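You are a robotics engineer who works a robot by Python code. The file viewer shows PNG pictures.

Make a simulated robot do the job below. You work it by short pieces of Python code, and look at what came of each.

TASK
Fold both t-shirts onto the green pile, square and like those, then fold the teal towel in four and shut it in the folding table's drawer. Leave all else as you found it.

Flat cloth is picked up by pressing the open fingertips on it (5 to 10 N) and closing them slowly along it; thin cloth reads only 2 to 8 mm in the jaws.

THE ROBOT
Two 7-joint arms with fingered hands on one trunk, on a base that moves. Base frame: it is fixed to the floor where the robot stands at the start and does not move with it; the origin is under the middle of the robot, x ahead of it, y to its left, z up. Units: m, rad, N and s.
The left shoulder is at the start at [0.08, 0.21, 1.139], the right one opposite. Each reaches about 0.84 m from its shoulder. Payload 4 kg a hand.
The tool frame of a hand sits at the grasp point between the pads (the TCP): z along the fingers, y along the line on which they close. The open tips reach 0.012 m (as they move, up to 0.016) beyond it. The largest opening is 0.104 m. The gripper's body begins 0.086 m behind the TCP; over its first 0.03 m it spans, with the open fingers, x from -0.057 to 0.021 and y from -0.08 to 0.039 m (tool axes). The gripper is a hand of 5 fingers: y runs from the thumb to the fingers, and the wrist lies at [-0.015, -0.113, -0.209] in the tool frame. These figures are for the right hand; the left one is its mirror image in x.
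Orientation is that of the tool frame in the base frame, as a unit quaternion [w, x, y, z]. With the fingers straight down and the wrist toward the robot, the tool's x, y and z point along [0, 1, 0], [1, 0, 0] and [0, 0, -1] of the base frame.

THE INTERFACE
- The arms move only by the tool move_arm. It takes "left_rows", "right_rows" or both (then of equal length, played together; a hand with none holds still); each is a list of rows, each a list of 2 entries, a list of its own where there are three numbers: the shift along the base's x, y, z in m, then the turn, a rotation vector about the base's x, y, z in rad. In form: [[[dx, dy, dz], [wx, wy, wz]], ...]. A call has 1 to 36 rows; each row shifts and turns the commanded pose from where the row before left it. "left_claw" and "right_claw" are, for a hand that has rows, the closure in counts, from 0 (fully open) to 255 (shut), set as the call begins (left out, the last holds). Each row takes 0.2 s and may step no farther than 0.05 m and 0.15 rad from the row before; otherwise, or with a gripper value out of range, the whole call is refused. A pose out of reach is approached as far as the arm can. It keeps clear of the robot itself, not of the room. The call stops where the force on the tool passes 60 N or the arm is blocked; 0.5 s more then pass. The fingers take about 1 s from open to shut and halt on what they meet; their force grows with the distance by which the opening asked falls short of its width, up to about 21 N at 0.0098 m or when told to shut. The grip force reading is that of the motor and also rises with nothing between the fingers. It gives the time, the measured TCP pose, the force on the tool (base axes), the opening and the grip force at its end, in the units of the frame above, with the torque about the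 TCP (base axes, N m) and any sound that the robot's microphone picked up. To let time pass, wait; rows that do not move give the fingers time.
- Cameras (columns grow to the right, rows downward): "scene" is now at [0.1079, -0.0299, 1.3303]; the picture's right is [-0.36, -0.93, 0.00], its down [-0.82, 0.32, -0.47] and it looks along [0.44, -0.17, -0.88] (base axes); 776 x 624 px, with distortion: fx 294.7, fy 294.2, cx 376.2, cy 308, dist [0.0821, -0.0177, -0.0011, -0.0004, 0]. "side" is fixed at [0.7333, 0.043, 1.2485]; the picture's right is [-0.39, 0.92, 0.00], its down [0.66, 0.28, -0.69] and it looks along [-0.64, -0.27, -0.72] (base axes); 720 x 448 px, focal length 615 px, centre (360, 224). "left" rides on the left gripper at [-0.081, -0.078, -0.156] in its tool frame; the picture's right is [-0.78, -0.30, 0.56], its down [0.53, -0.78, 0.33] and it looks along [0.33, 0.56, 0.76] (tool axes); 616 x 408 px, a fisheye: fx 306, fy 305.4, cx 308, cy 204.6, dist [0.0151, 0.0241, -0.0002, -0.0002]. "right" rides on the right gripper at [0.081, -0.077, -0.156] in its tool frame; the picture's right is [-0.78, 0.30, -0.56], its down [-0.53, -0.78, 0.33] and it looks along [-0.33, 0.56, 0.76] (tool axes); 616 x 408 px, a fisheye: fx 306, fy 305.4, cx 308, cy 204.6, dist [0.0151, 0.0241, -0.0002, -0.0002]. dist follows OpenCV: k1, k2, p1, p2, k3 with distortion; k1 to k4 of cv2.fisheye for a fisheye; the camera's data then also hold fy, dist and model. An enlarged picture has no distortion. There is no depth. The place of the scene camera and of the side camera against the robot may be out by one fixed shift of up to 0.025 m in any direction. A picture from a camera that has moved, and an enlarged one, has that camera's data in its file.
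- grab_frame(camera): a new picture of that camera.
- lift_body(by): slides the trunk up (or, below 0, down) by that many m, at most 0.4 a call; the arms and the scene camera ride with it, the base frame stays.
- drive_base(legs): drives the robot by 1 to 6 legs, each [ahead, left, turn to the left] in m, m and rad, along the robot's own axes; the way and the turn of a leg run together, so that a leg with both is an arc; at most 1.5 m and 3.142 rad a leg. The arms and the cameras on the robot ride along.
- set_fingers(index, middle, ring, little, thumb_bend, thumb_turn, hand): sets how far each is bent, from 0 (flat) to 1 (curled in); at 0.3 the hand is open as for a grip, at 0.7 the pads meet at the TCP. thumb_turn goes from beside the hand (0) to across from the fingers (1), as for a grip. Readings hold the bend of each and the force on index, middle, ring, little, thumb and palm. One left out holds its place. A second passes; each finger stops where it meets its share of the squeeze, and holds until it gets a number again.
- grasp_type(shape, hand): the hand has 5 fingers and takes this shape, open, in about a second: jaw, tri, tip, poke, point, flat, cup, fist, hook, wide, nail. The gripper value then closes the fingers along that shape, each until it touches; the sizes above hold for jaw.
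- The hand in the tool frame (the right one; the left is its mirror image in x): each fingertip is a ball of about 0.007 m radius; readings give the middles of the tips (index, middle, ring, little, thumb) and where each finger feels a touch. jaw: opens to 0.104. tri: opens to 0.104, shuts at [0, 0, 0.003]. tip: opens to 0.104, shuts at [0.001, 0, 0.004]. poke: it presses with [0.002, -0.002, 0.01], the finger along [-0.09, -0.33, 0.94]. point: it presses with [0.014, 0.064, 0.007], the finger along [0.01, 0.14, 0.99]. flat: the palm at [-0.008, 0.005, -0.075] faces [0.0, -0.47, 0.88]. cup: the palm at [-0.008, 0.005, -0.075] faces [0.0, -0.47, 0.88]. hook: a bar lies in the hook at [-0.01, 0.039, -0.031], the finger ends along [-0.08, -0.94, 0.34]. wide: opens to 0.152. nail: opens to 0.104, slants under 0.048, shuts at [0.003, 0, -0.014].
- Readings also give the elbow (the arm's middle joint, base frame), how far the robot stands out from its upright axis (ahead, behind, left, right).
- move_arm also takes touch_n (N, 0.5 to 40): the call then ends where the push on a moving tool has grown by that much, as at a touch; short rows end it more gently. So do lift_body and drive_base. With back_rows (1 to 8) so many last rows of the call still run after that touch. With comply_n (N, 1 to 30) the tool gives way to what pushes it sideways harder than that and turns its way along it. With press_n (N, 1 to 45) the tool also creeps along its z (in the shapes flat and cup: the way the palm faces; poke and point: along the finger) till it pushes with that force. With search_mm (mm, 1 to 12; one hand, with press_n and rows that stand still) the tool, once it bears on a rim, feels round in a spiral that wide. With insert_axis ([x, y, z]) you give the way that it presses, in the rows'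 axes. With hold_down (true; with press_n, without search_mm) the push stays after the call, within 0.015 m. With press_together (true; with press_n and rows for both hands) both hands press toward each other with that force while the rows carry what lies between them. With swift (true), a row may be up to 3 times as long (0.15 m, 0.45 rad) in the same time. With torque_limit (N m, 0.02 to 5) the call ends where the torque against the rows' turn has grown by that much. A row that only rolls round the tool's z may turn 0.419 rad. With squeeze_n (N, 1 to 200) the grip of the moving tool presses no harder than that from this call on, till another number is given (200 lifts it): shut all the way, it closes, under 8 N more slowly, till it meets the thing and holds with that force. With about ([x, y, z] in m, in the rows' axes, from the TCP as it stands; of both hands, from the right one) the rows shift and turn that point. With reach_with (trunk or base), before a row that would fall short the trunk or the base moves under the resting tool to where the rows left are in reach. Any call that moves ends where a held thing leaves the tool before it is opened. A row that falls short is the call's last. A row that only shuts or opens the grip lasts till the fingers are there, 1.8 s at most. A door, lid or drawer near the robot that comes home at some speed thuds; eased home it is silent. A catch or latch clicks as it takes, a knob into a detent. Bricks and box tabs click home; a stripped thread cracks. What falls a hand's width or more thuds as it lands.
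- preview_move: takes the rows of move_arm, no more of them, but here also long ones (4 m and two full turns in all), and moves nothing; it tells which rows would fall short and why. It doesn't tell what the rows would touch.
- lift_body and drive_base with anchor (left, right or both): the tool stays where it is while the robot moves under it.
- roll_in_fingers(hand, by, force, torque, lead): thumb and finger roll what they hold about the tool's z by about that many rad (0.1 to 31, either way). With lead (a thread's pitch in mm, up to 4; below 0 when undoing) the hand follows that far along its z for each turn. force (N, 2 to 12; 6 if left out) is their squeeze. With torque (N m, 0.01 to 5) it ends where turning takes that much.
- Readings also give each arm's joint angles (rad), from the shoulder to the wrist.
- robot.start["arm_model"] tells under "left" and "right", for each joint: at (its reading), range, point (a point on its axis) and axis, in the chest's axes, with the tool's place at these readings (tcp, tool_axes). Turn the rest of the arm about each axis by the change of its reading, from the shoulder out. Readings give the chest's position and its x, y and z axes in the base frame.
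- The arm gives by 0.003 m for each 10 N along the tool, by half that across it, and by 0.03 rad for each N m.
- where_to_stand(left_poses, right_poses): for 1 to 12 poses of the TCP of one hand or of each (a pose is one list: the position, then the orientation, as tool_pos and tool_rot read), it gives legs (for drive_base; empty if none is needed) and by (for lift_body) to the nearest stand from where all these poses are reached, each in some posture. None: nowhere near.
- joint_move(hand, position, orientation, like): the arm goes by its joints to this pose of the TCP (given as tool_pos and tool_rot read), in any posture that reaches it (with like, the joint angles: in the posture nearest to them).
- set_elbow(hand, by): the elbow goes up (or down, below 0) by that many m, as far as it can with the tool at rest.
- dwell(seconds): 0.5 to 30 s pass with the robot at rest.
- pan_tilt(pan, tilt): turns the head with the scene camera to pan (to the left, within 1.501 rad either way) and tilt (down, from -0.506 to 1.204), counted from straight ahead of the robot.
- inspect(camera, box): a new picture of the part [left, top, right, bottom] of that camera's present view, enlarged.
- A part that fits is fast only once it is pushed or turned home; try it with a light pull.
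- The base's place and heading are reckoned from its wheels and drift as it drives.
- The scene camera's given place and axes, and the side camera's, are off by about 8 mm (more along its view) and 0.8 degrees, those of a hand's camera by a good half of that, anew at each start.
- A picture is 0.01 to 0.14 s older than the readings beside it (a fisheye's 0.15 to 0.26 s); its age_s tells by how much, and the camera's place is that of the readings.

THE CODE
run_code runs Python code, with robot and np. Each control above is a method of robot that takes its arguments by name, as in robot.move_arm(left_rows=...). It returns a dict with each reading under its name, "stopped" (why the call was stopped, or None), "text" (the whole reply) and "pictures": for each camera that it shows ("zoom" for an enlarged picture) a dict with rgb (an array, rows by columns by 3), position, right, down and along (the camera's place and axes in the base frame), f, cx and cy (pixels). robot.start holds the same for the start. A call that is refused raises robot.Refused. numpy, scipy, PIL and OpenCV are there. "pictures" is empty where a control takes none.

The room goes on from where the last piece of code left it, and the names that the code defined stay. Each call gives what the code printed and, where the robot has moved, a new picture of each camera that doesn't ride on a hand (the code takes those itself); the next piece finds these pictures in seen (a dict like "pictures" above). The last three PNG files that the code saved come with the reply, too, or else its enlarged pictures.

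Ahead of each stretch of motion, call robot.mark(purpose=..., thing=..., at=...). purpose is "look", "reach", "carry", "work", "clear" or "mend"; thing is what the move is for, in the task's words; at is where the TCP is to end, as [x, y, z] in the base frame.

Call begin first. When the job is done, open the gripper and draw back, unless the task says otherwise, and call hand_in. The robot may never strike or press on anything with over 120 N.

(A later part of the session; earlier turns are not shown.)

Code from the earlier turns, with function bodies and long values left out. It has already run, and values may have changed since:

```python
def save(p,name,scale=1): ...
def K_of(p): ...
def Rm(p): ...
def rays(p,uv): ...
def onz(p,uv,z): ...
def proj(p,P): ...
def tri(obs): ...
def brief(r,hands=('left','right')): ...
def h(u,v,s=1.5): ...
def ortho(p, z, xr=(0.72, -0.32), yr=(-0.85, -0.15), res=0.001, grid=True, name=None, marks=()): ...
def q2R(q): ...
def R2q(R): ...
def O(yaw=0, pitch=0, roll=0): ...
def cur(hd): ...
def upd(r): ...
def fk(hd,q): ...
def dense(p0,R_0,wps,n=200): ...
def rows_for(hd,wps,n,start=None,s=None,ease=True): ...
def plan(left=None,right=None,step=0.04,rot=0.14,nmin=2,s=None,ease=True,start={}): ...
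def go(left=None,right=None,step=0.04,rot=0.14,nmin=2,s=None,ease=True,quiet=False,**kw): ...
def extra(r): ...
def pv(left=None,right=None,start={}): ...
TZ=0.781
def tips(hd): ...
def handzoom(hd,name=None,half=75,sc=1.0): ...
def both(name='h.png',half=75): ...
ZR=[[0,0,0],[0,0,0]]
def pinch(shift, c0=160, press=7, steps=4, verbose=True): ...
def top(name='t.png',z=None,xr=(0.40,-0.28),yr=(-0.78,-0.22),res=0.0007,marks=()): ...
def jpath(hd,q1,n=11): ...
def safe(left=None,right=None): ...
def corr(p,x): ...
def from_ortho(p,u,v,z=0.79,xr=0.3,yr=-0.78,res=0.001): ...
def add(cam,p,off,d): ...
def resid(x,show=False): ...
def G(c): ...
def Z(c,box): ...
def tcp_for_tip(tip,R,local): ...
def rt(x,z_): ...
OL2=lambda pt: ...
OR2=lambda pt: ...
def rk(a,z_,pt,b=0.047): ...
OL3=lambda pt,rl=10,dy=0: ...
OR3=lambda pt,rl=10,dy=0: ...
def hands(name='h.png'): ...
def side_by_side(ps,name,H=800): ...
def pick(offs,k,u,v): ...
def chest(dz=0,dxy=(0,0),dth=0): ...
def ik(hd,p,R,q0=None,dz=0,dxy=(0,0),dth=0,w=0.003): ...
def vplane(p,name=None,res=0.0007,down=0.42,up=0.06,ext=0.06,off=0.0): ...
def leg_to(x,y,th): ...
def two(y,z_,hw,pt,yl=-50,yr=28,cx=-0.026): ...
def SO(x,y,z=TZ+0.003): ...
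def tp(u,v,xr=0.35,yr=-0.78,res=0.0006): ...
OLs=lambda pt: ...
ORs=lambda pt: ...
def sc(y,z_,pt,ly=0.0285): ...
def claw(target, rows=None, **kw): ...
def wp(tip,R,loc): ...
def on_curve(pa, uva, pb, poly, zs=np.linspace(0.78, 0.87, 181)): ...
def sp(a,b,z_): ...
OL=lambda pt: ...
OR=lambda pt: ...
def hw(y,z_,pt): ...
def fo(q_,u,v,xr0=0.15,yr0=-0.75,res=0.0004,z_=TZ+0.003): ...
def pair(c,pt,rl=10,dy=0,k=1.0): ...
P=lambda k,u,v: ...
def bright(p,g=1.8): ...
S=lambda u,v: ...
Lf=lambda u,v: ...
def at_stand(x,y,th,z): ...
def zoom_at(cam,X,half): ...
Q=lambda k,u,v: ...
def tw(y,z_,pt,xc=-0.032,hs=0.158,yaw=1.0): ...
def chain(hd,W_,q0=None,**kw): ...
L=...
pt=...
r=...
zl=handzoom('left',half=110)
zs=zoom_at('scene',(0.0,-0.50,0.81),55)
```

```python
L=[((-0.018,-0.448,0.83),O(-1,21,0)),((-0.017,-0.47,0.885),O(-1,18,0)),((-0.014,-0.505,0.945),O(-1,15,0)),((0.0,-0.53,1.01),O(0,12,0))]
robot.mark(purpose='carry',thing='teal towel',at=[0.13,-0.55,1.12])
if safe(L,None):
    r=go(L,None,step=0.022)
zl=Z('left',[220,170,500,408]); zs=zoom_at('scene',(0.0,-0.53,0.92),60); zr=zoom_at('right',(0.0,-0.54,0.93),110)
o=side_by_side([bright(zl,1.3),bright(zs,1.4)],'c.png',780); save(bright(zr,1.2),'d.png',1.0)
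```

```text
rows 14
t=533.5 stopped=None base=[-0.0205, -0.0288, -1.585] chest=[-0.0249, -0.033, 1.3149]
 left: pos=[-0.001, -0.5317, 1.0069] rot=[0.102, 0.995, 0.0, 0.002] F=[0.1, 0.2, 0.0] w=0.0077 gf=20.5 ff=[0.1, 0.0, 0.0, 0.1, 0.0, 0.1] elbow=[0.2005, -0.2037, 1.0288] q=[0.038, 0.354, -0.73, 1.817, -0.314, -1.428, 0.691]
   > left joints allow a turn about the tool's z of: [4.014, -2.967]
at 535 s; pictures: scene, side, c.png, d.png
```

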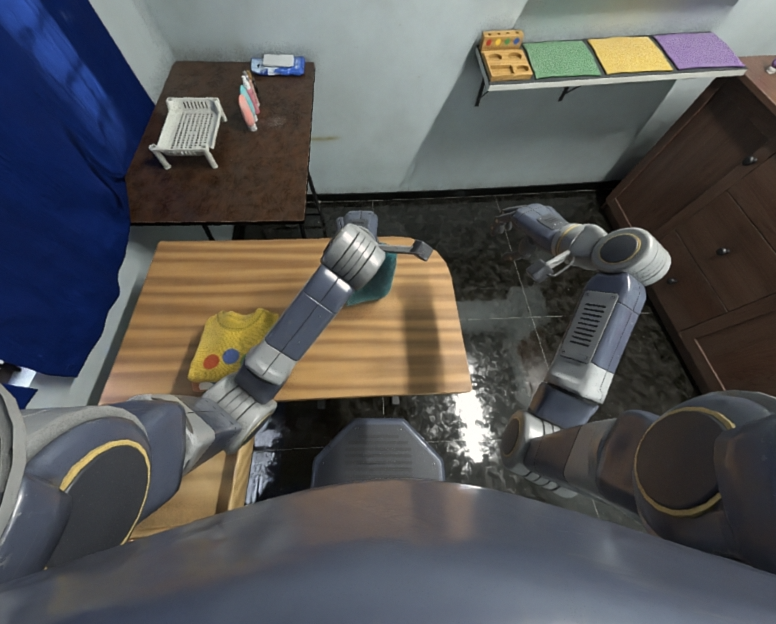

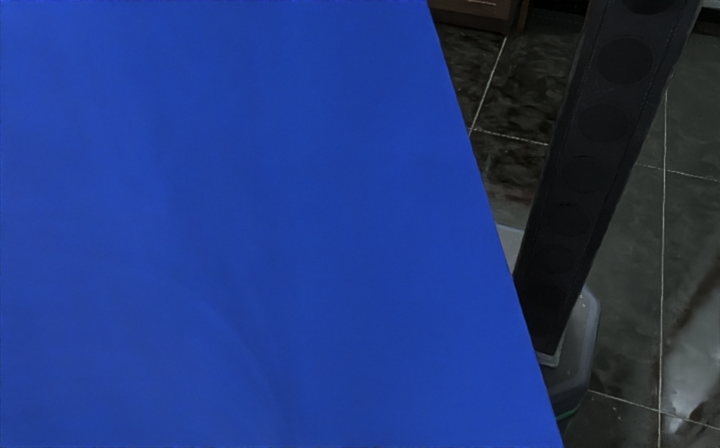

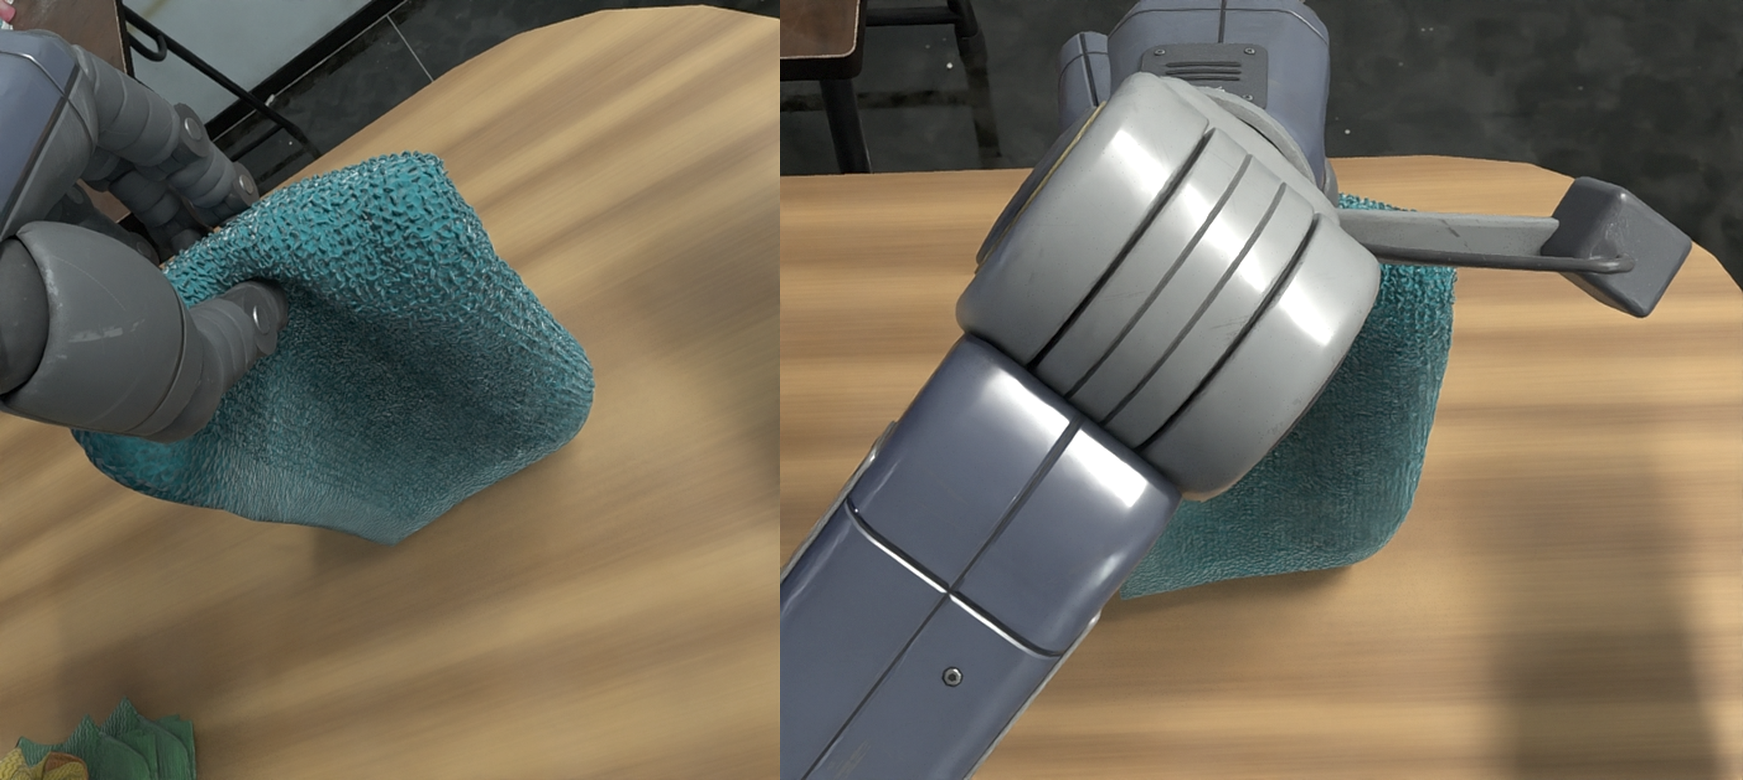

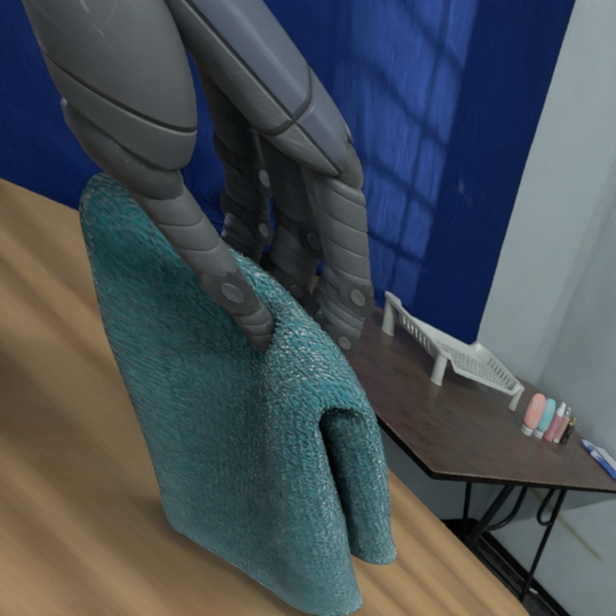

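```python
L=[((0.06,-0.542,1.075),O(3,11,0)),((0.13,-0.55,1.115),O(8,10,0))]
robot.mark(purpose='carry',thing='teal towel',at=[0.46,-0.145,1.115])
if safe(L,None):
    r=go(L,None,step=0.025)
    zr=zoom_at('right',(0.13,-0.55,1.0),110); save(bright(zr,1.2),'d.png',1.0)
    if not r['stopped'] and r['left_width']>0.005:
        r=upd(robot.drive_base(legs=[leg_to(-0.07,-0.02,-0.52)])); brief(r); extra(r)
        hands('a.png'); s=G('scene'); save(s,'s.png',1.6)
```

```text
rows 9
t=537.1 stopped=None base=[-0.0205, -0.0288, -1.585] chest=[-0.0246, -0.0338, 1.3143]
 left: pos=[0.1302, -0.5501, 1.115] rot=[0.089, 0.993, 0.072, 0.003] F=[-0.1, -0.2, -1.2] w=0.0076 gf=21.1 ff=[0.0, 0.0, 0.0, 0.0, 0.0, 0.0] elbow=[0.2312, -0.2594, 1.0552] q=[0.246, 0.586, -0.529, 2.0, -0.059, -1.759, 0.445]
   > left joints allow a turn about the tool's z of: [4.014, -3.142]
t=541.7 stopped=None base=[-0.0751, -0.0219, -0.485] chest=[-0.072, -0.0232, 1.314]
 left: pos=[0.4597, -0.1201, 1.1148] rot=[0.074, 0.81, 0.58, 0.05] F=[-0.3, 0.8, -0.1] w=0.0065 gf=21.2 ff=[0.1, 0.0, 0.0, 0.1, 0.0, 0.0] elbow=[0.2443, 0.1018, 1.057] q=[0.246, 0.588, -0.527, 1.998, -0.059, -1.758, 0.445]
 right: pos=[0.2623, -0.4929, 1.0056] rot=[0.127, 0.728, 0.664, 0.115] F=[0.6, -0.9, -0.8] w=0.041 gf=0.2 ff=[0.1, 0.0, 0.0, 0.0, 0.0, 0.1] elbow=[-0.0808, -0.2832, 1.0184] q=[0.538, 0.216, -0.11, 1.801, 0.714, -1.281, -0.756]
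at 544 s; pictures: scene, side, d.png, a.png, s.png
```

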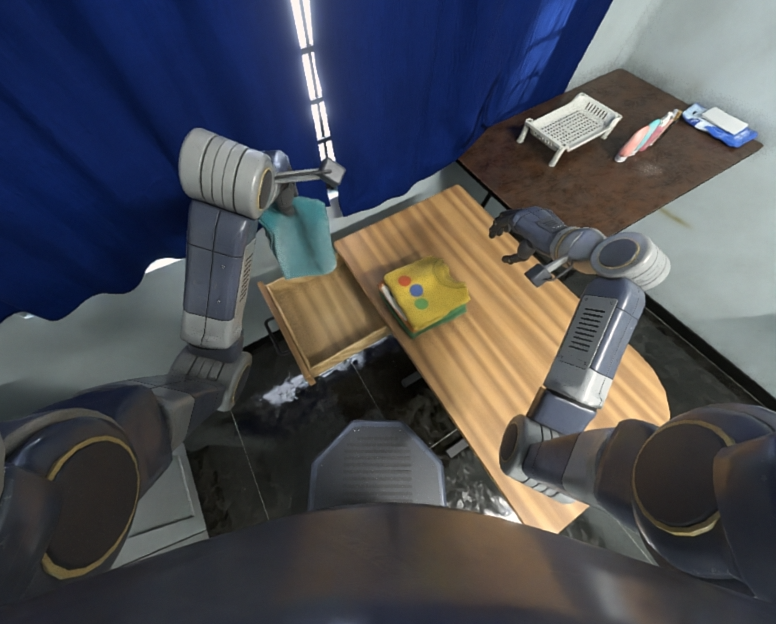

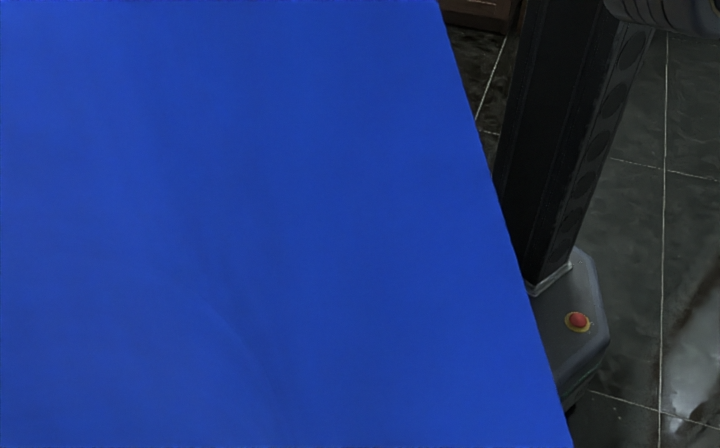

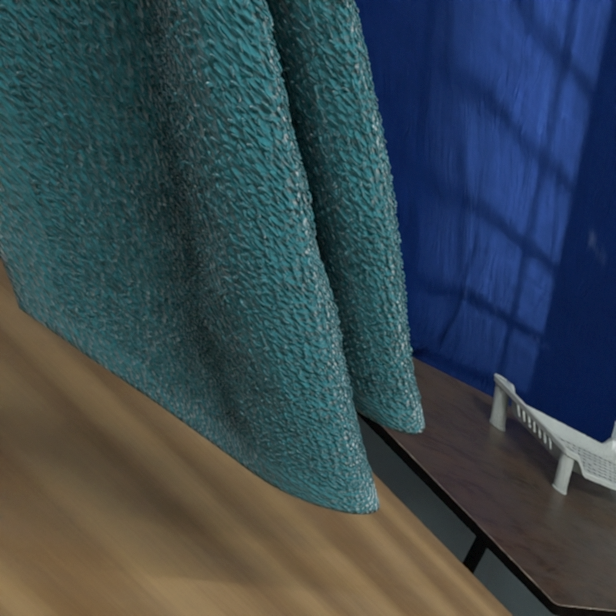

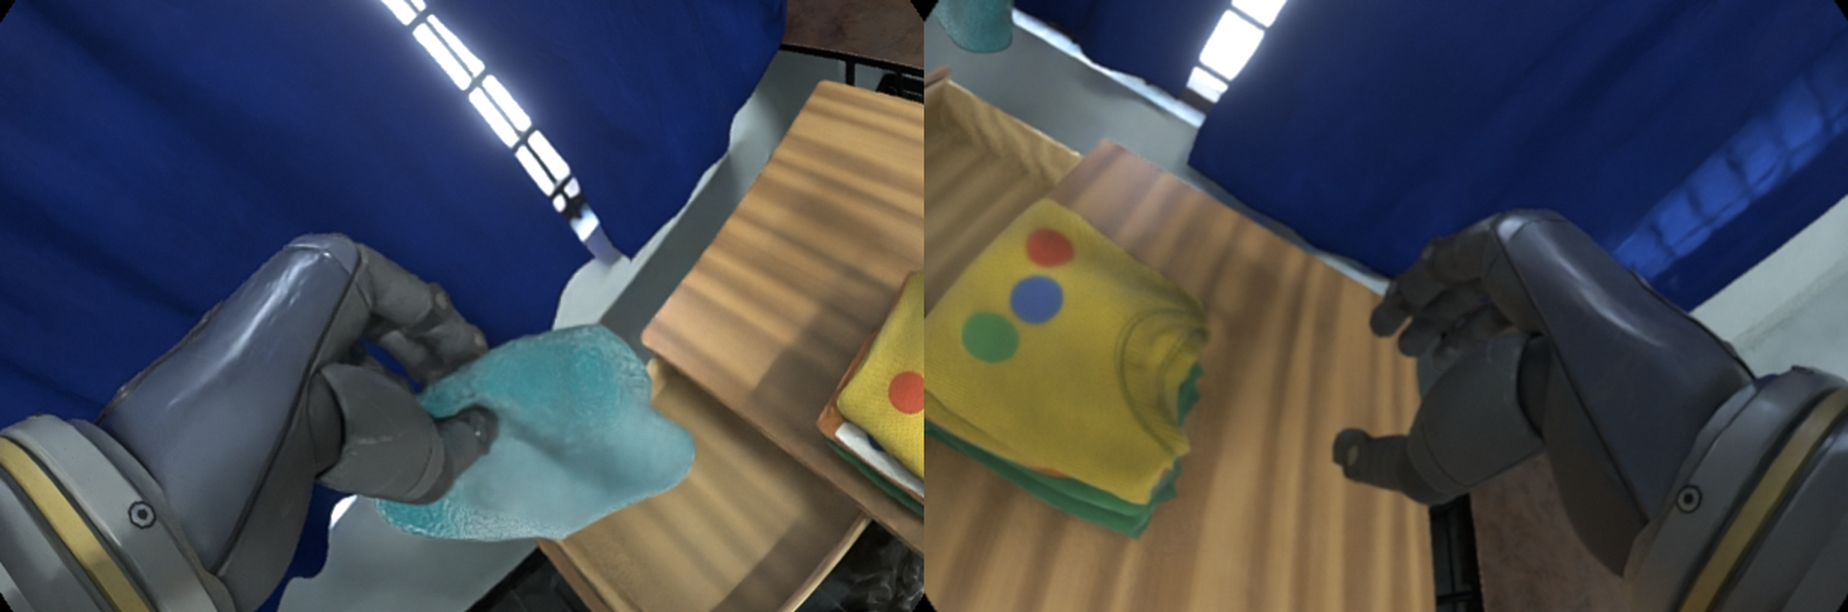

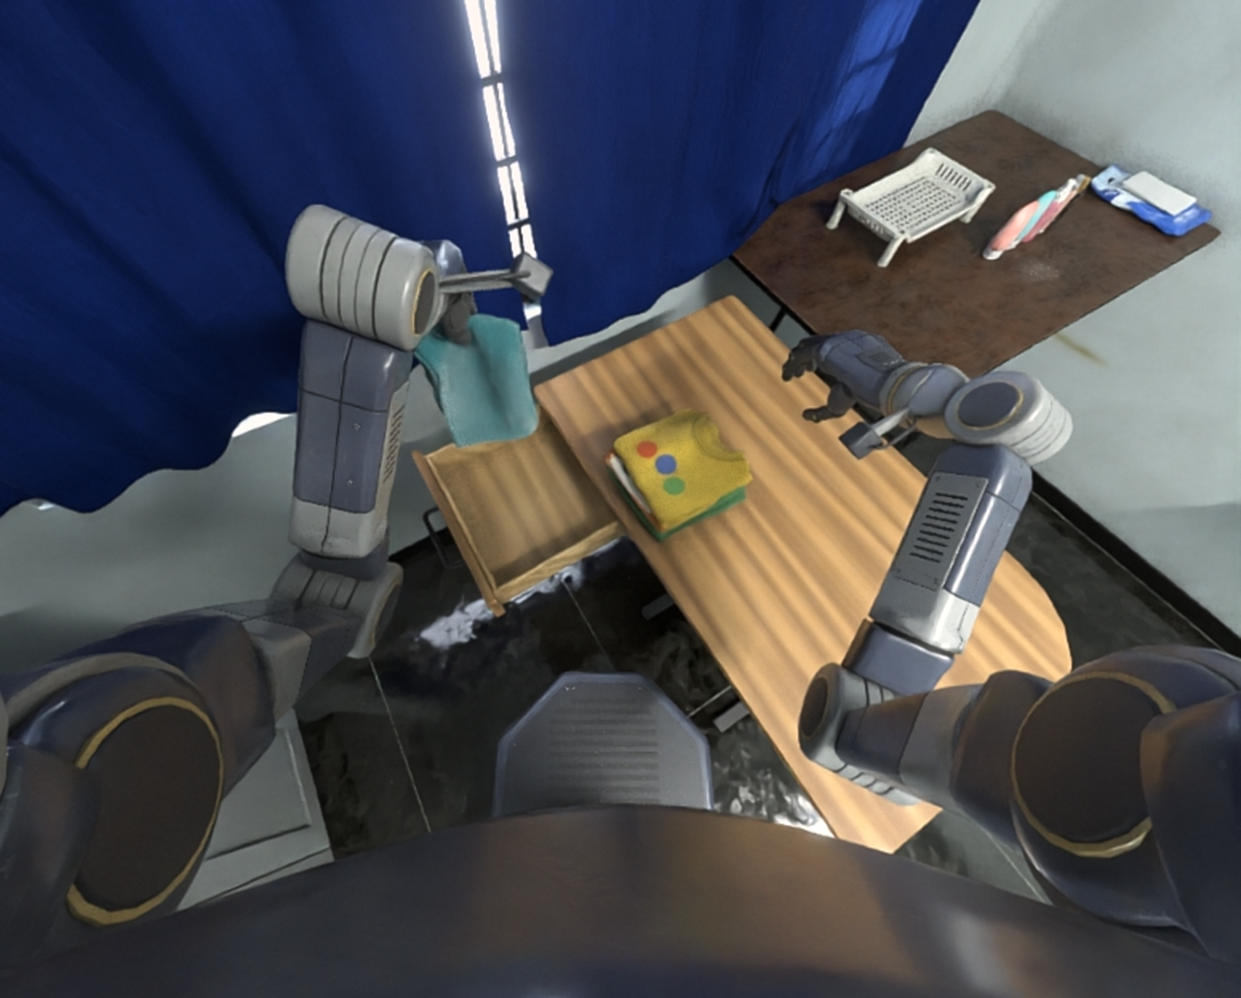

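```python
zs=Z('scene',[245,245,405,395]); zl=Z('left',[340,210,616,408]); zr=Z('right',[0,20,160,180])
o=side_by_side([bright(zs,1.3),bright(zl,1.3)],'c.png',780); save(bright(zr,1.3),'d.png',1.3); print(o)
```

```text
[(0, 1.2420382165605095), (963, 1.2662337662337662)]
at 544 s; pictures: c.png, d.png
```

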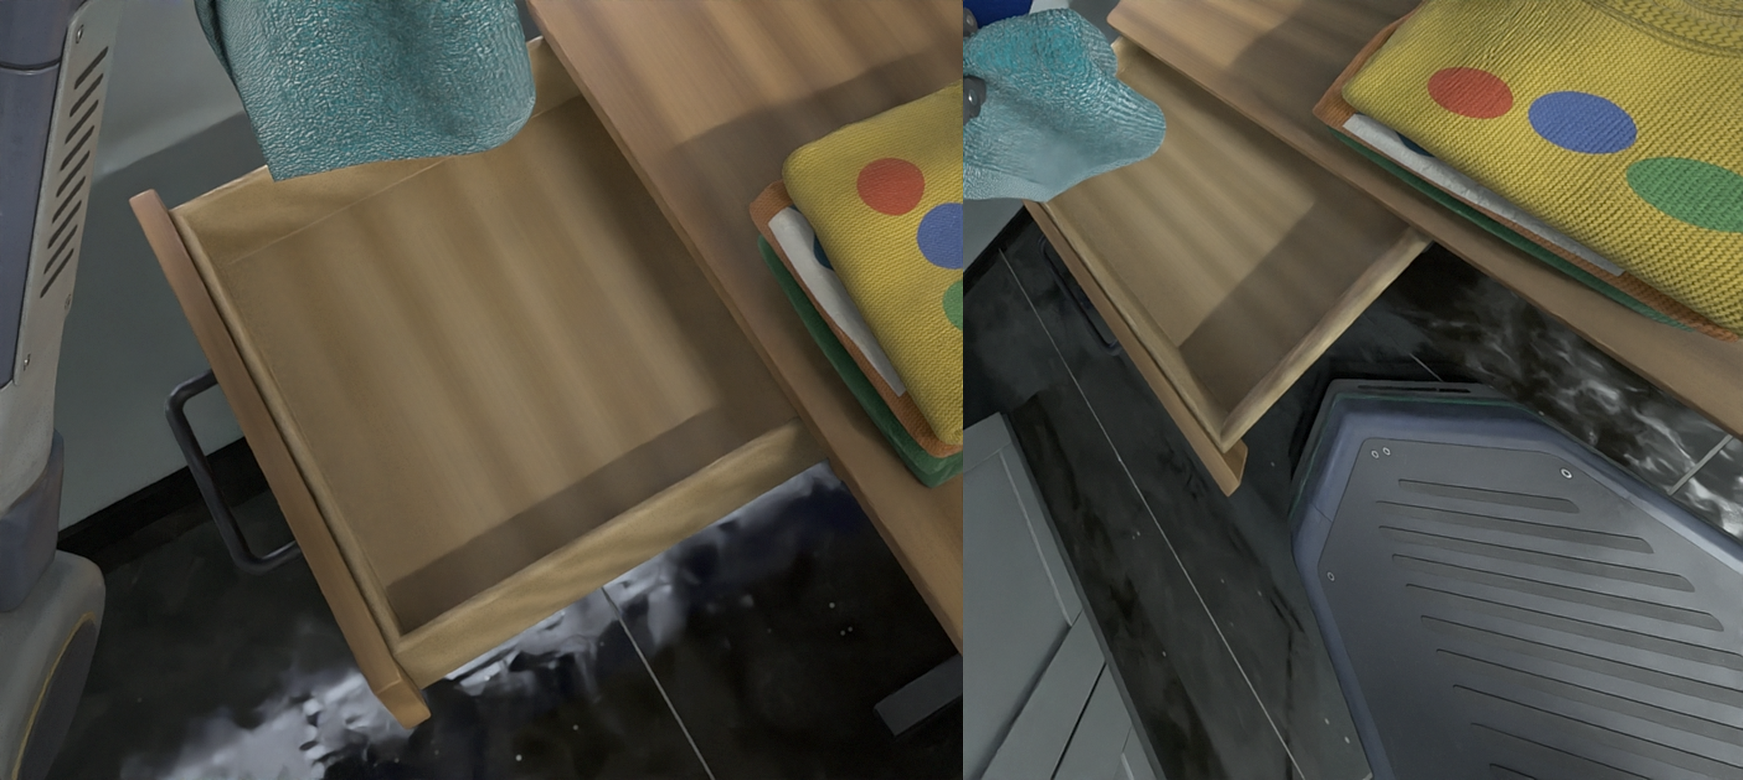

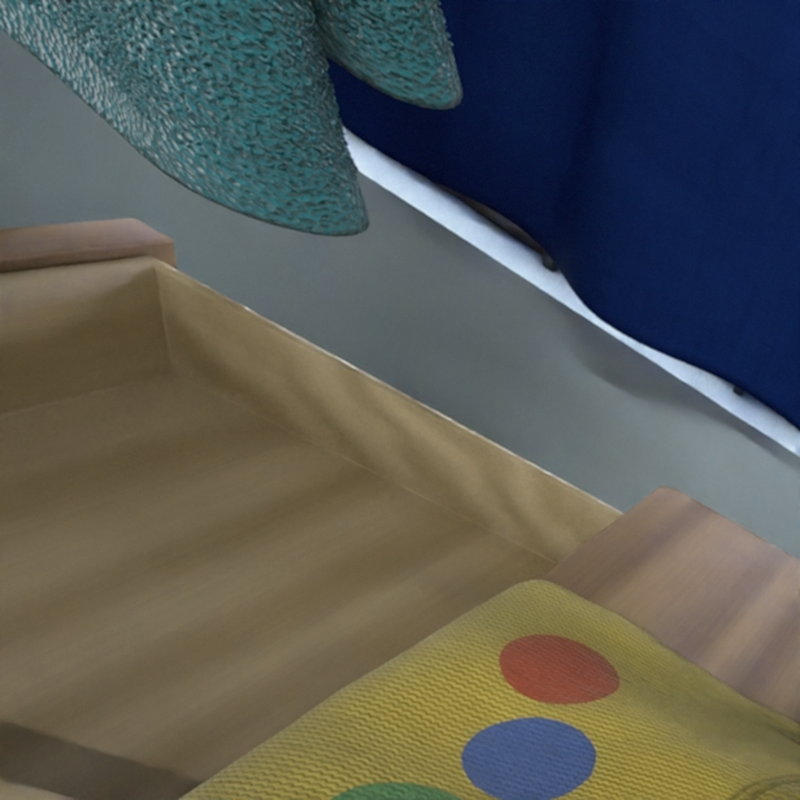

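```python
P={}
for nm,a_,b_ in (('far inner top',(180,213),(157,263)),('far inner floor',(219,270),(172,372)),('panel far top outer',(130,199),(133,218))):
    X,e=tri([(zs,pick(o,0,*a_)),(zr,h(*b_,1.3))]); P[nm]=X; print(nm,X.round(3),np.round(e,4))
for nm,a_,b_ in (('near inner top',(403,633),(1226,421)),('panel near top outer',(376,694),(1229,495)),('handle far',(174,402),(1043,243)),('handle near',(247,565),(1110,348)),('panel near bottom inner',(430,716),(1247,447))):
    X,e=tri([(zs,pick(o,0,*a_)),(zl,pick(o,1,*b_))]); P[nm]=X; print(nm,X.round(3),np.round(e,4))
print('table corner',onz(zr,np.array([h(665,487,1.3)]),TZ),onz(zl,np.array([pick(o,1,1108,20)]),TZ))
print('table edge',onz(zs,np.array([pick(o,0,548,25),pick(o,0,960,620)]),TZ))
X,e=tri([(zs,pick(o,0,515,140)),(zr,h(362,232,1.3))]); print('towel low near loop',X.round(3),np.round(e,4))
X,e=tri([(zs,pick(o,0,273,181)),(zl,pick(o,1,1047,200))]); print('towel low corner',X.round(3),np.round(e,4))
print(cur('left')[1].as_matrix().round(3))
```

```text
far inner top [0.589 0.011 0.742] [0.0039 0.0039]
far inner floor [0.586 0.01  0.676] [0.0036 0.0036]
panel far top outer [0.606 0.034 0.748] [0.0032 0.0032]
near inner top [ 0.294 -0.014  0.728] [0.0071 0.0071]
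panel near top outer [0.266 0.011 0.747] [0.0038 0.0038]
handle far [0.499 0.059 0.688] [0.0034 0.0034]
handle near [0.377 0.051 0.704] [0.0052 0.0052]
panel near bottom inner [ 0.268 -0.002  0.664] [0.0034 0.0034]
table corner [[ 0.61019446 -0.2344356   0.781     ]] [[ 0.61280622 -0.23071454  0.781     ]]
table edge [[ 0.57967045 -0.2247669   0.781     ]
 [ 0.15921078 -0.25365986  0.781     ]]
towel low near loop [ 0.449 -0.166  0.908] [0.0183 0.0183]
towel low corner [ 0.462 -0.049  0.902] [0.0031 0.0031]
[[ 0.323  0.932  0.167]
 [ 0.947 -0.317 -0.062]
 [-0.005  0.178 -0.984]]
at 544 s; pictures: none, as the robot has not moved
```

```python
print('pile front',tri([(zs,pick(o,0,752,205)),(zl,pick(o,1,1313,110))]), onz(zs,np.array([pick(o,0,948,455),pick(o,0,930,487)]),0.84))
def DY(x): return -0.108+(x-0.45)*np.tan(np.radians(4))
D1=[((0.495,-0.112,1.02),O(86,9,0)),((0.525,DY(0.525),0.945),O(93,8,0)),((0.532,DY(0.532),0.895),O(94,8,0))]
D2=[((0.52,DY(0.52),0.868),O(94,8,0)),((0.485,DY(0.485),0.845),O(94,9,0)),((0.44,DY(0.44),0.808),O(94,9,0)),((0.398,DY(0.398),0.755),O(94,7,0)),((0.375,DY(0.375),0.705),O(94,3,0))]
print(safe(D1+D2,None)); chain('left',D1+D2)
robot.mark(purpose='carry',thing='teal towel',at=np.round(D2[-1][0],3).tolist())
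if safe(D1+D2,None):
    r=go(D1,None,step=0.025,s=[0,.45,.78,1])
    zs=Z('scene',[245,225,405,385]); zl=Z('left',[220,150,520,408]); zr=Z('right',[0,20,160,180])
    o=side_by_side([bright(zs,1.3),bright(zl,1.3)],'c.png',780); save(bright(zr,1.3),'d.png',1.3)
```

```text
pile front (array([ 0.39510164, -0.26676475,  0.81677033]), [0.003244482608580563, 0.003244482608580533]) [[ 0.21877372 -0.27447597  0.84      ]
 [ 0.2089216  -0.25877293  0.84      ]]
True
left [ 0.495 -0.112  1.02 ] [ 0.24  0.44 -0.57  1.77 -0.3  -1.53  0.69] 0.0 [0.21 0.11 1.03] [ 0.35 -0.09  1.21]
left [ 0.525 -0.103  0.945] [ 0.25  0.39 -0.56  1.53 -0.38 -1.34  0.85] 0.0 [0.19 0.11 1.03] [ 0.38 -0.1   1.14]
left [ 0.532 -0.102  0.895] [ 0.25  0.36 -0.57  1.4  -0.42 -1.2   0.94] 0.0 [0.19 0.12 1.03] [ 0.39 -0.1   1.09]
left [ 0.52  -0.103  0.868] [ 0.25  0.32 -0.58  1.36 -0.47 -1.14  1.  ] 0.0 [0.17 0.12 1.02] [ 0.38 -0.1   1.06]
left [ 0.485 -0.106  0.845] [ 0.23  0.21 -0.61  1.39 -0.57 -1.11  1.09] 0.0 [0.14 0.13 1.02] [ 0.34 -0.1   1.03]
left [ 0.44  -0.109  0.808] [ 0.2   0.1  -0.64  1.37 -0.69 -1.07  1.23] 0.0 [0.11 0.13 1.01] [ 0.29 -0.1   1.  ]
left [ 0.398 -0.112  0.755] [ 0.17  0.05 -0.67  1.25 -0.76 -1.01  1.4 ] 0.0 [0.1  0.14 1.01] [ 0.26 -0.11  0.95]
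left [ 0.375 -0.113  0.705] [ 0.13  0.08 -0.7   1.09 -0.73 -0.95  1.51] 0.0 [0.11 0.14 1.01] [ 0.25 -0.11  0.91]
rows 13
t=547.1 stopped=None base=[-0.0751, -0.0219, -0.487] chest=[-0.0716, -0.0235, 1.314]
 left: pos=[0.5305, -0.1028, 0.8934] rot=[0.047, 0.681, 0.729, 0.052] F=[0.1, -0.6, -1.2] w=0.0063 gf=20.8 ff=[0.1, 0.1, 0.0, 0.0, 0.0, 0.1] elbow=[0.1819, 0.116, 1.027] q=[0.225, 0.347, -0.525, 1.403, -0.436, -1.196, 0.93]
   > left joints allow a turn about the tool's z of: [2.967, -1.92]
at 547 s; pictures: scene, side, c.png, d.png
```

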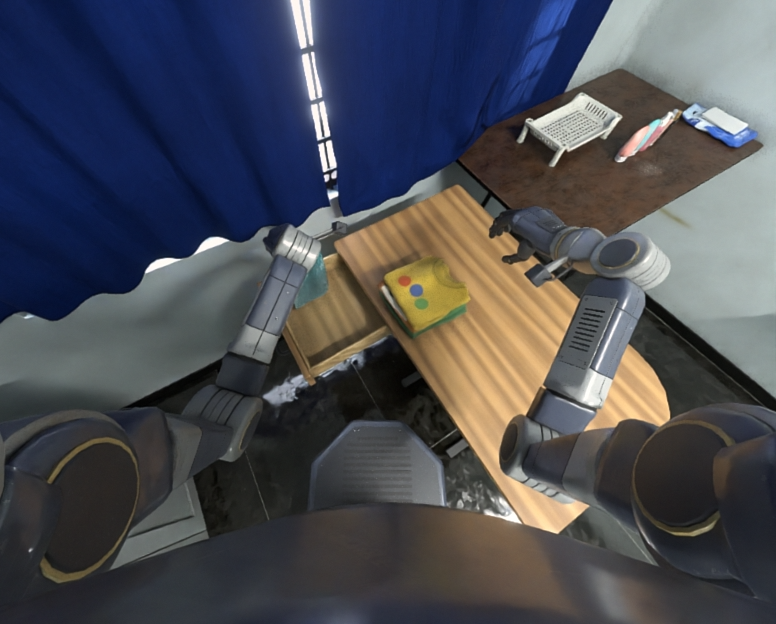

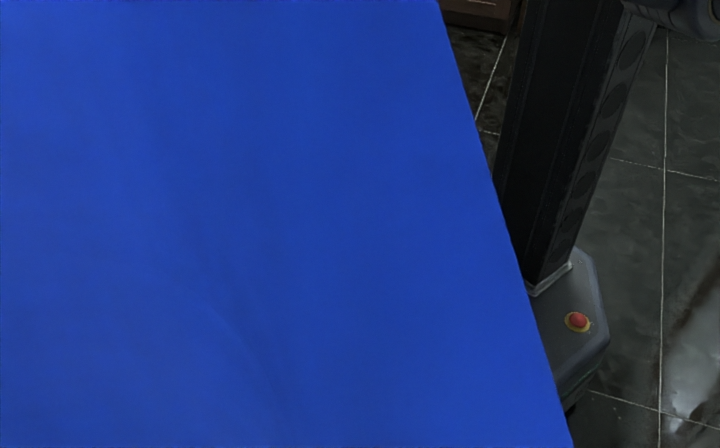

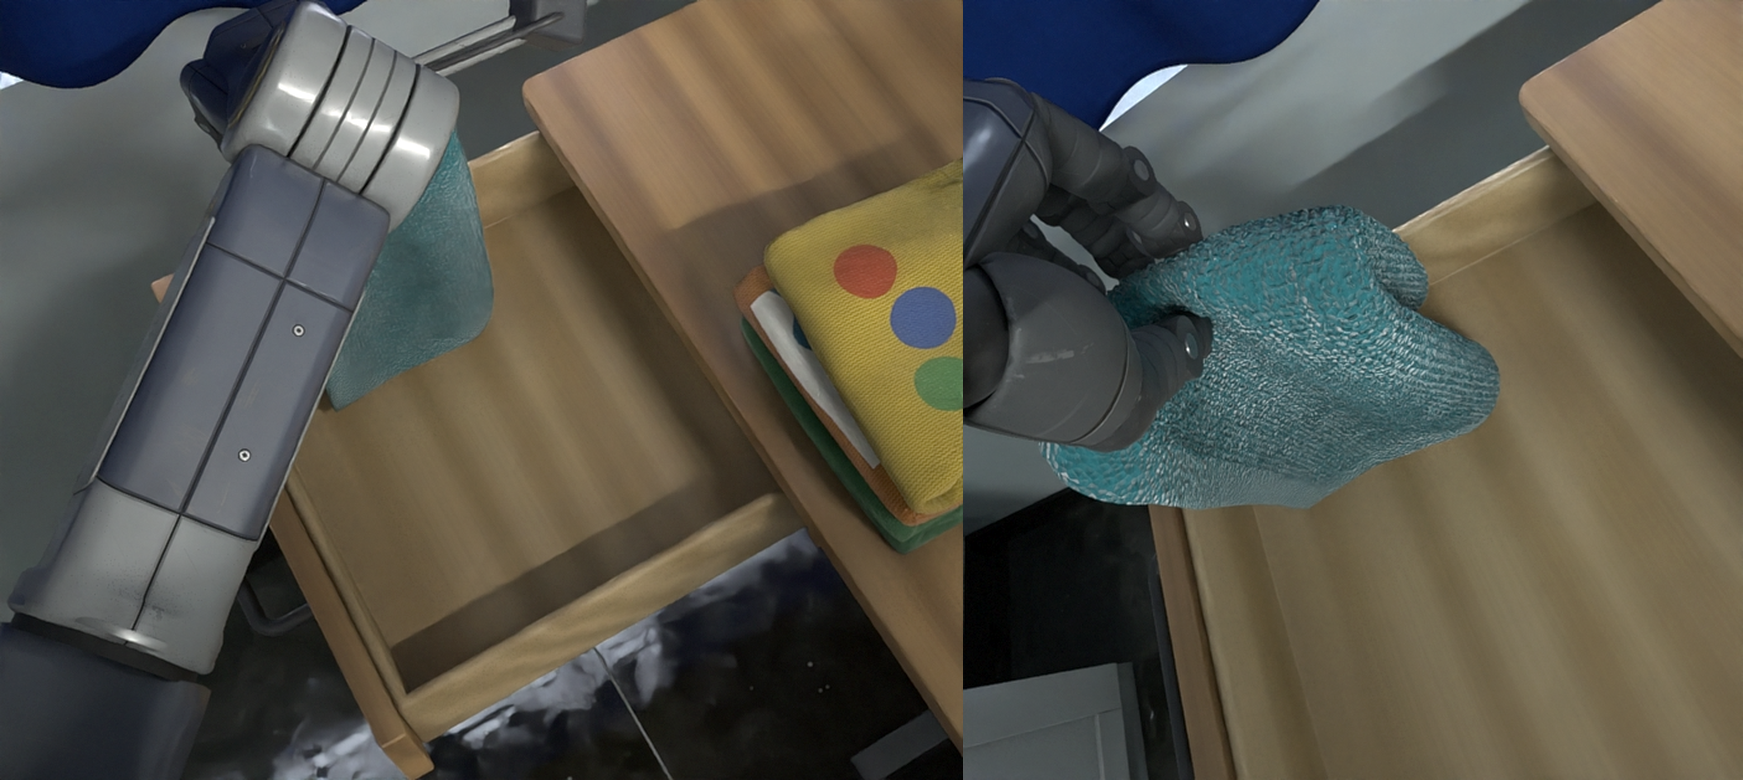

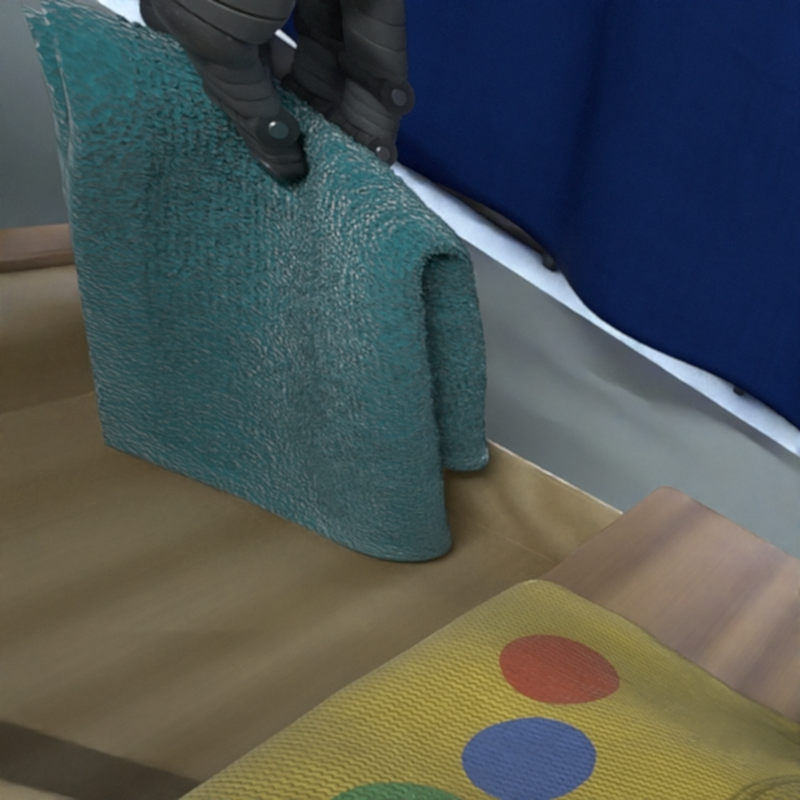

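```python
X,e=tri([(zs,pick(o,0,336,410)),(zr,h(105,445,1.3)),(zl,pick(o,1,1310,508))]); print('free corner',X.round(3),np.round(e,4))
X,e=tri([(zr,h(435,557,1.3)),(zl,pick(o,1,1492,402))]); print('near loop',X.round(3),np.round(e,4))
X,e=tri([(zr,h(482,466,1.3)),(zl,pick(o,1,1424,290))]); print('far loop',X.round(3),np.round(e,4))
print('table corner',onz(zl,np.array([pick(o,1,1521,92)]),TZ))
print('floor far edge',onz(zl,np.array([pick(o,1,1430,285),pick(o,1,1595,205)]),0.675))
print('floor front edge',onz(zl,np.array([pick(o,1,1255,510),pick(o,1,1322,760)]),0.675))
```

```text
free corner [ 0.501 -0.036  0.692] [0.0034 0.0031 0.0039]
near loop [ 0.52  -0.159  0.707] [0.0069 0.0069]
far loop [ 0.563 -0.156  0.754] [0.0034 0.0034]
table corner [[ 0.61631131 -0.23215135  0.781     ]]
floor far edge [[ 0.59437279 -0.14720018  0.675     ]
 [ 0.59957745 -0.24337396  0.675     ]]
floor front edge [[ 0.5078087   0.00278665  0.675     ]
 [ 0.39709592 -0.00337692  0.675     ]]
at 547 s; pictures: none, as the robot has not moved
```

```python
def DY(x): return -0.110+(x-0.45)*np.tan(np.radians(4))
D2=[((0.546,DY(0.546),0.882),O(94,12,0)),((0.535,DY(0.535),0.866),O(94,13,0)),((0.495,DY(0.495),0.842),O(94,13,0)),((0.445,DY(0.445),0.802),O(94,12,0))]
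D3=[((0.402,DY(0.402),0.752),O(94,8,0)),((0.376,DY(0.376),0.705),O(94,2,0))]
if safe(D2+D3,None):
    r=go(D2,None,step=0.018,s=[0,.15,.3,.6,1])
    zs=Z('scene',[245,225,405,385]); zl=Z('left',[220,100,540,408]); zr=Z('right',[0,20,160,180])
    o=side_by_side([bright(zs,1.3),bright(zl,1.3)],'c.png',780); save(bright(zr,1.3),'d.png',1.3)
```

```text
rows 12
t=550.2 stopped=None base=[-0.0751, -0.0219, -0.487] chest=[-0.0721, -0.0234, 1.314]
 left: pos=[0.4441, -0.1107, 0.802] rot=[0.073, 0.677, 0.729, 0.075] F=[0.4, 0.2, -0.6] w=0.0062 gf=21.4 ff=[0.0, 0.0, 0.1, 0.0, 0.0, 0.1] elbow=[0.1086, 0.1319, 1.0107] q=[0.148, 0.086, -0.592, 1.333, -0.782, -1.025, 1.307]
   > left joints allow a turn about the tool's z of: [4.014, -2.094]
at 550 s; pictures: scene, side, c.png, d.png
```

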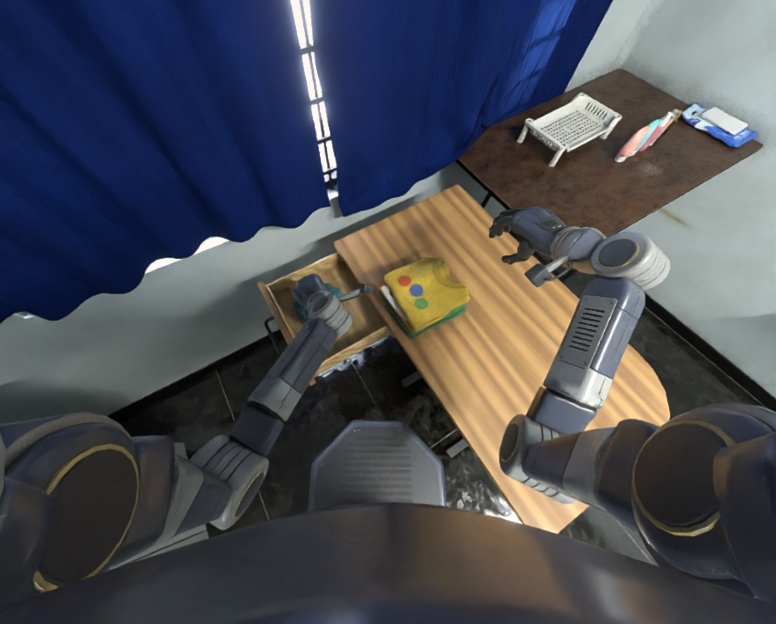

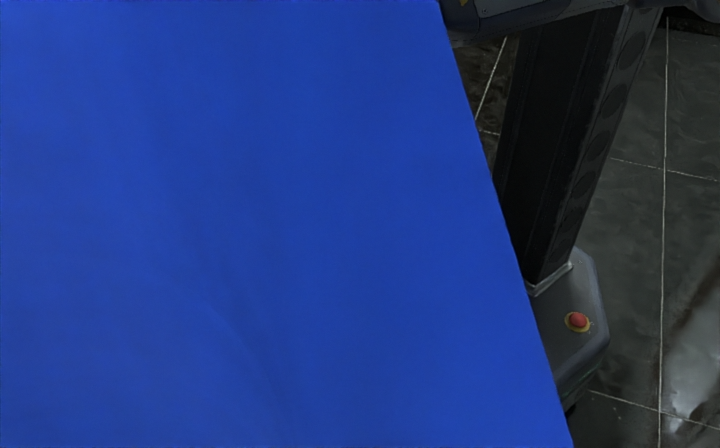

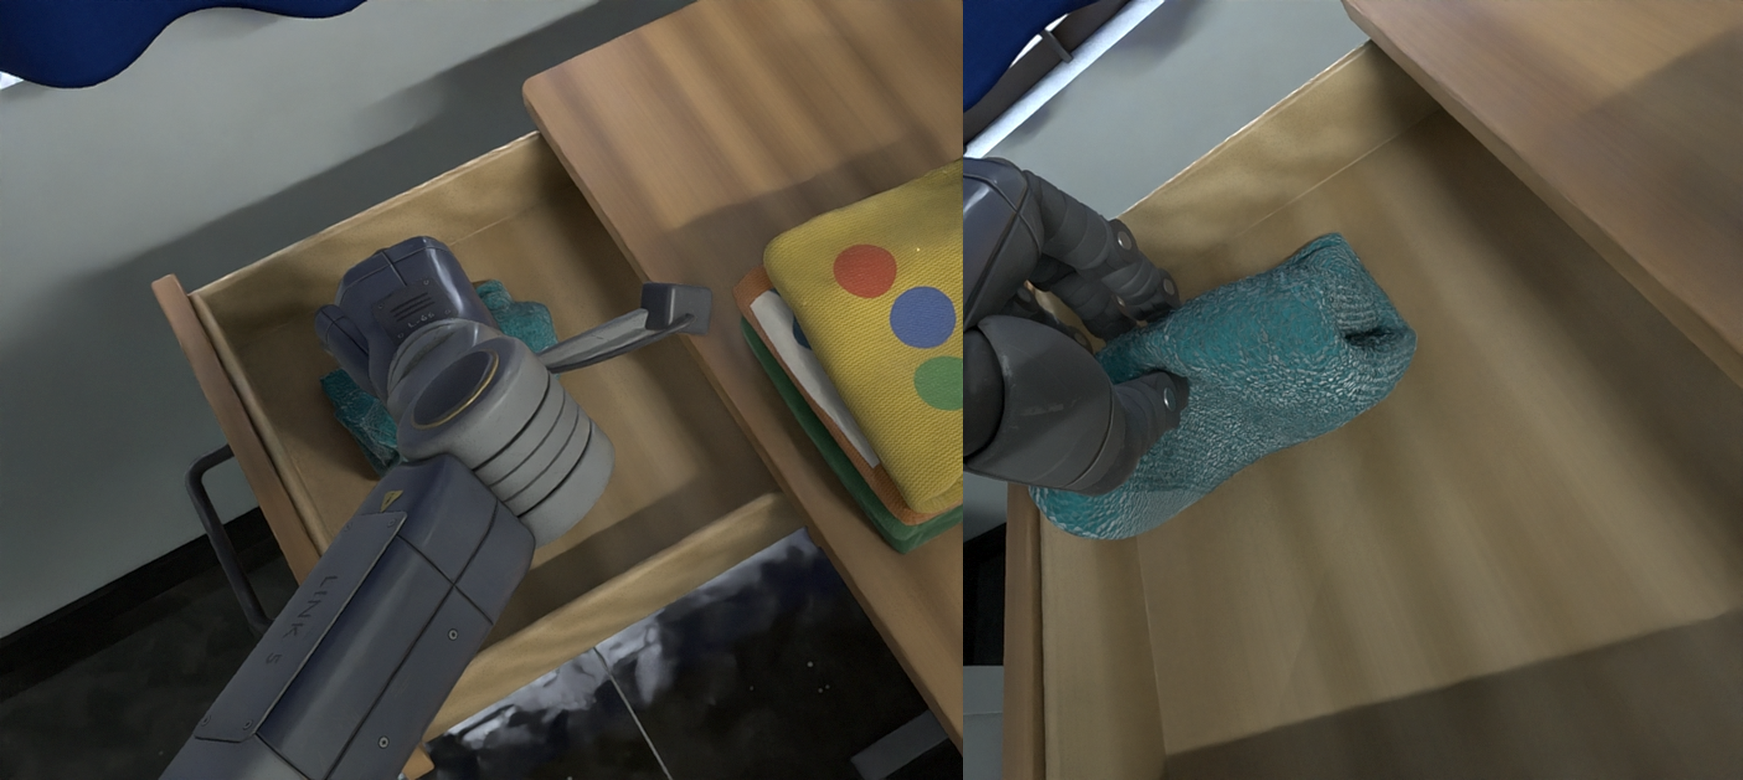

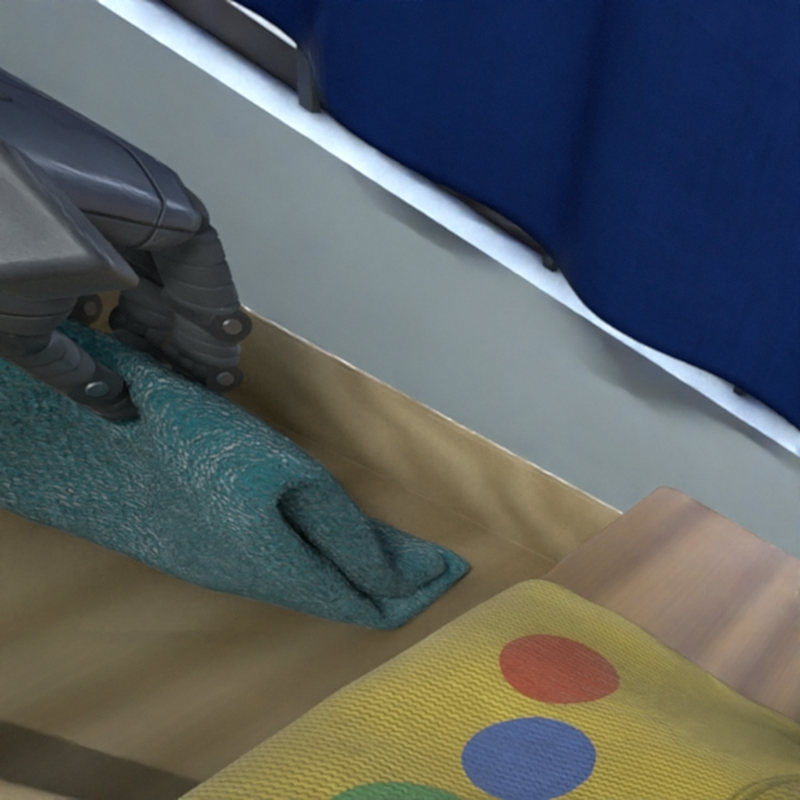

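```python
D3=[((0.40,DY(0.40),0.752),O(94,8,0)),((0.372,DY(0.372),0.708),O(94,1,0))]
r=go(D3,None,step=0.016)
zs=Z('scene',[245,225,405,385]); zl=Z('left',[200,60,540,408]); zr=Z('right',[0,40,160,200])
o=side_by_side([bright(zs,1.3),bright(zl,1.4)],'c.png',780); save(bright(zr,1.3),'d.png',1.3); print(tips('left').round(3))
```

```text
rows 10
t=552.7 stopped=None base=[-0.0751, -0.0219, -0.487] chest=[-0.0724, -0.0233, 1.3141]
 left: pos=[0.374, -0.114, 0.7105] rot=[0.006, 0.683, 0.73, 0.008] F=[1.1, 0.1, 3.5] w=0.0047 gf=20.6 ff=[0.0, 0.0, 0.0, 0.0, 0.0, 0.1] elbow=[0.1076, 0.1317, 1.0154] q=[0.077, 0.073, -0.623, 1.119, -0.677, -0.963, 1.438]
   > left joints allow a turn about the tool's z of: [0.524, -1.571]
[[ 0.385 -0.12   0.706]
 [ 0.384 -0.102  0.706]
 [ 0.377 -0.086  0.71 ]
 [ 0.376 -0.071  0.722]
 [ 0.365 -0.113  0.708]]
at 553 s; pictures: scene, side, c.png, d.png
```

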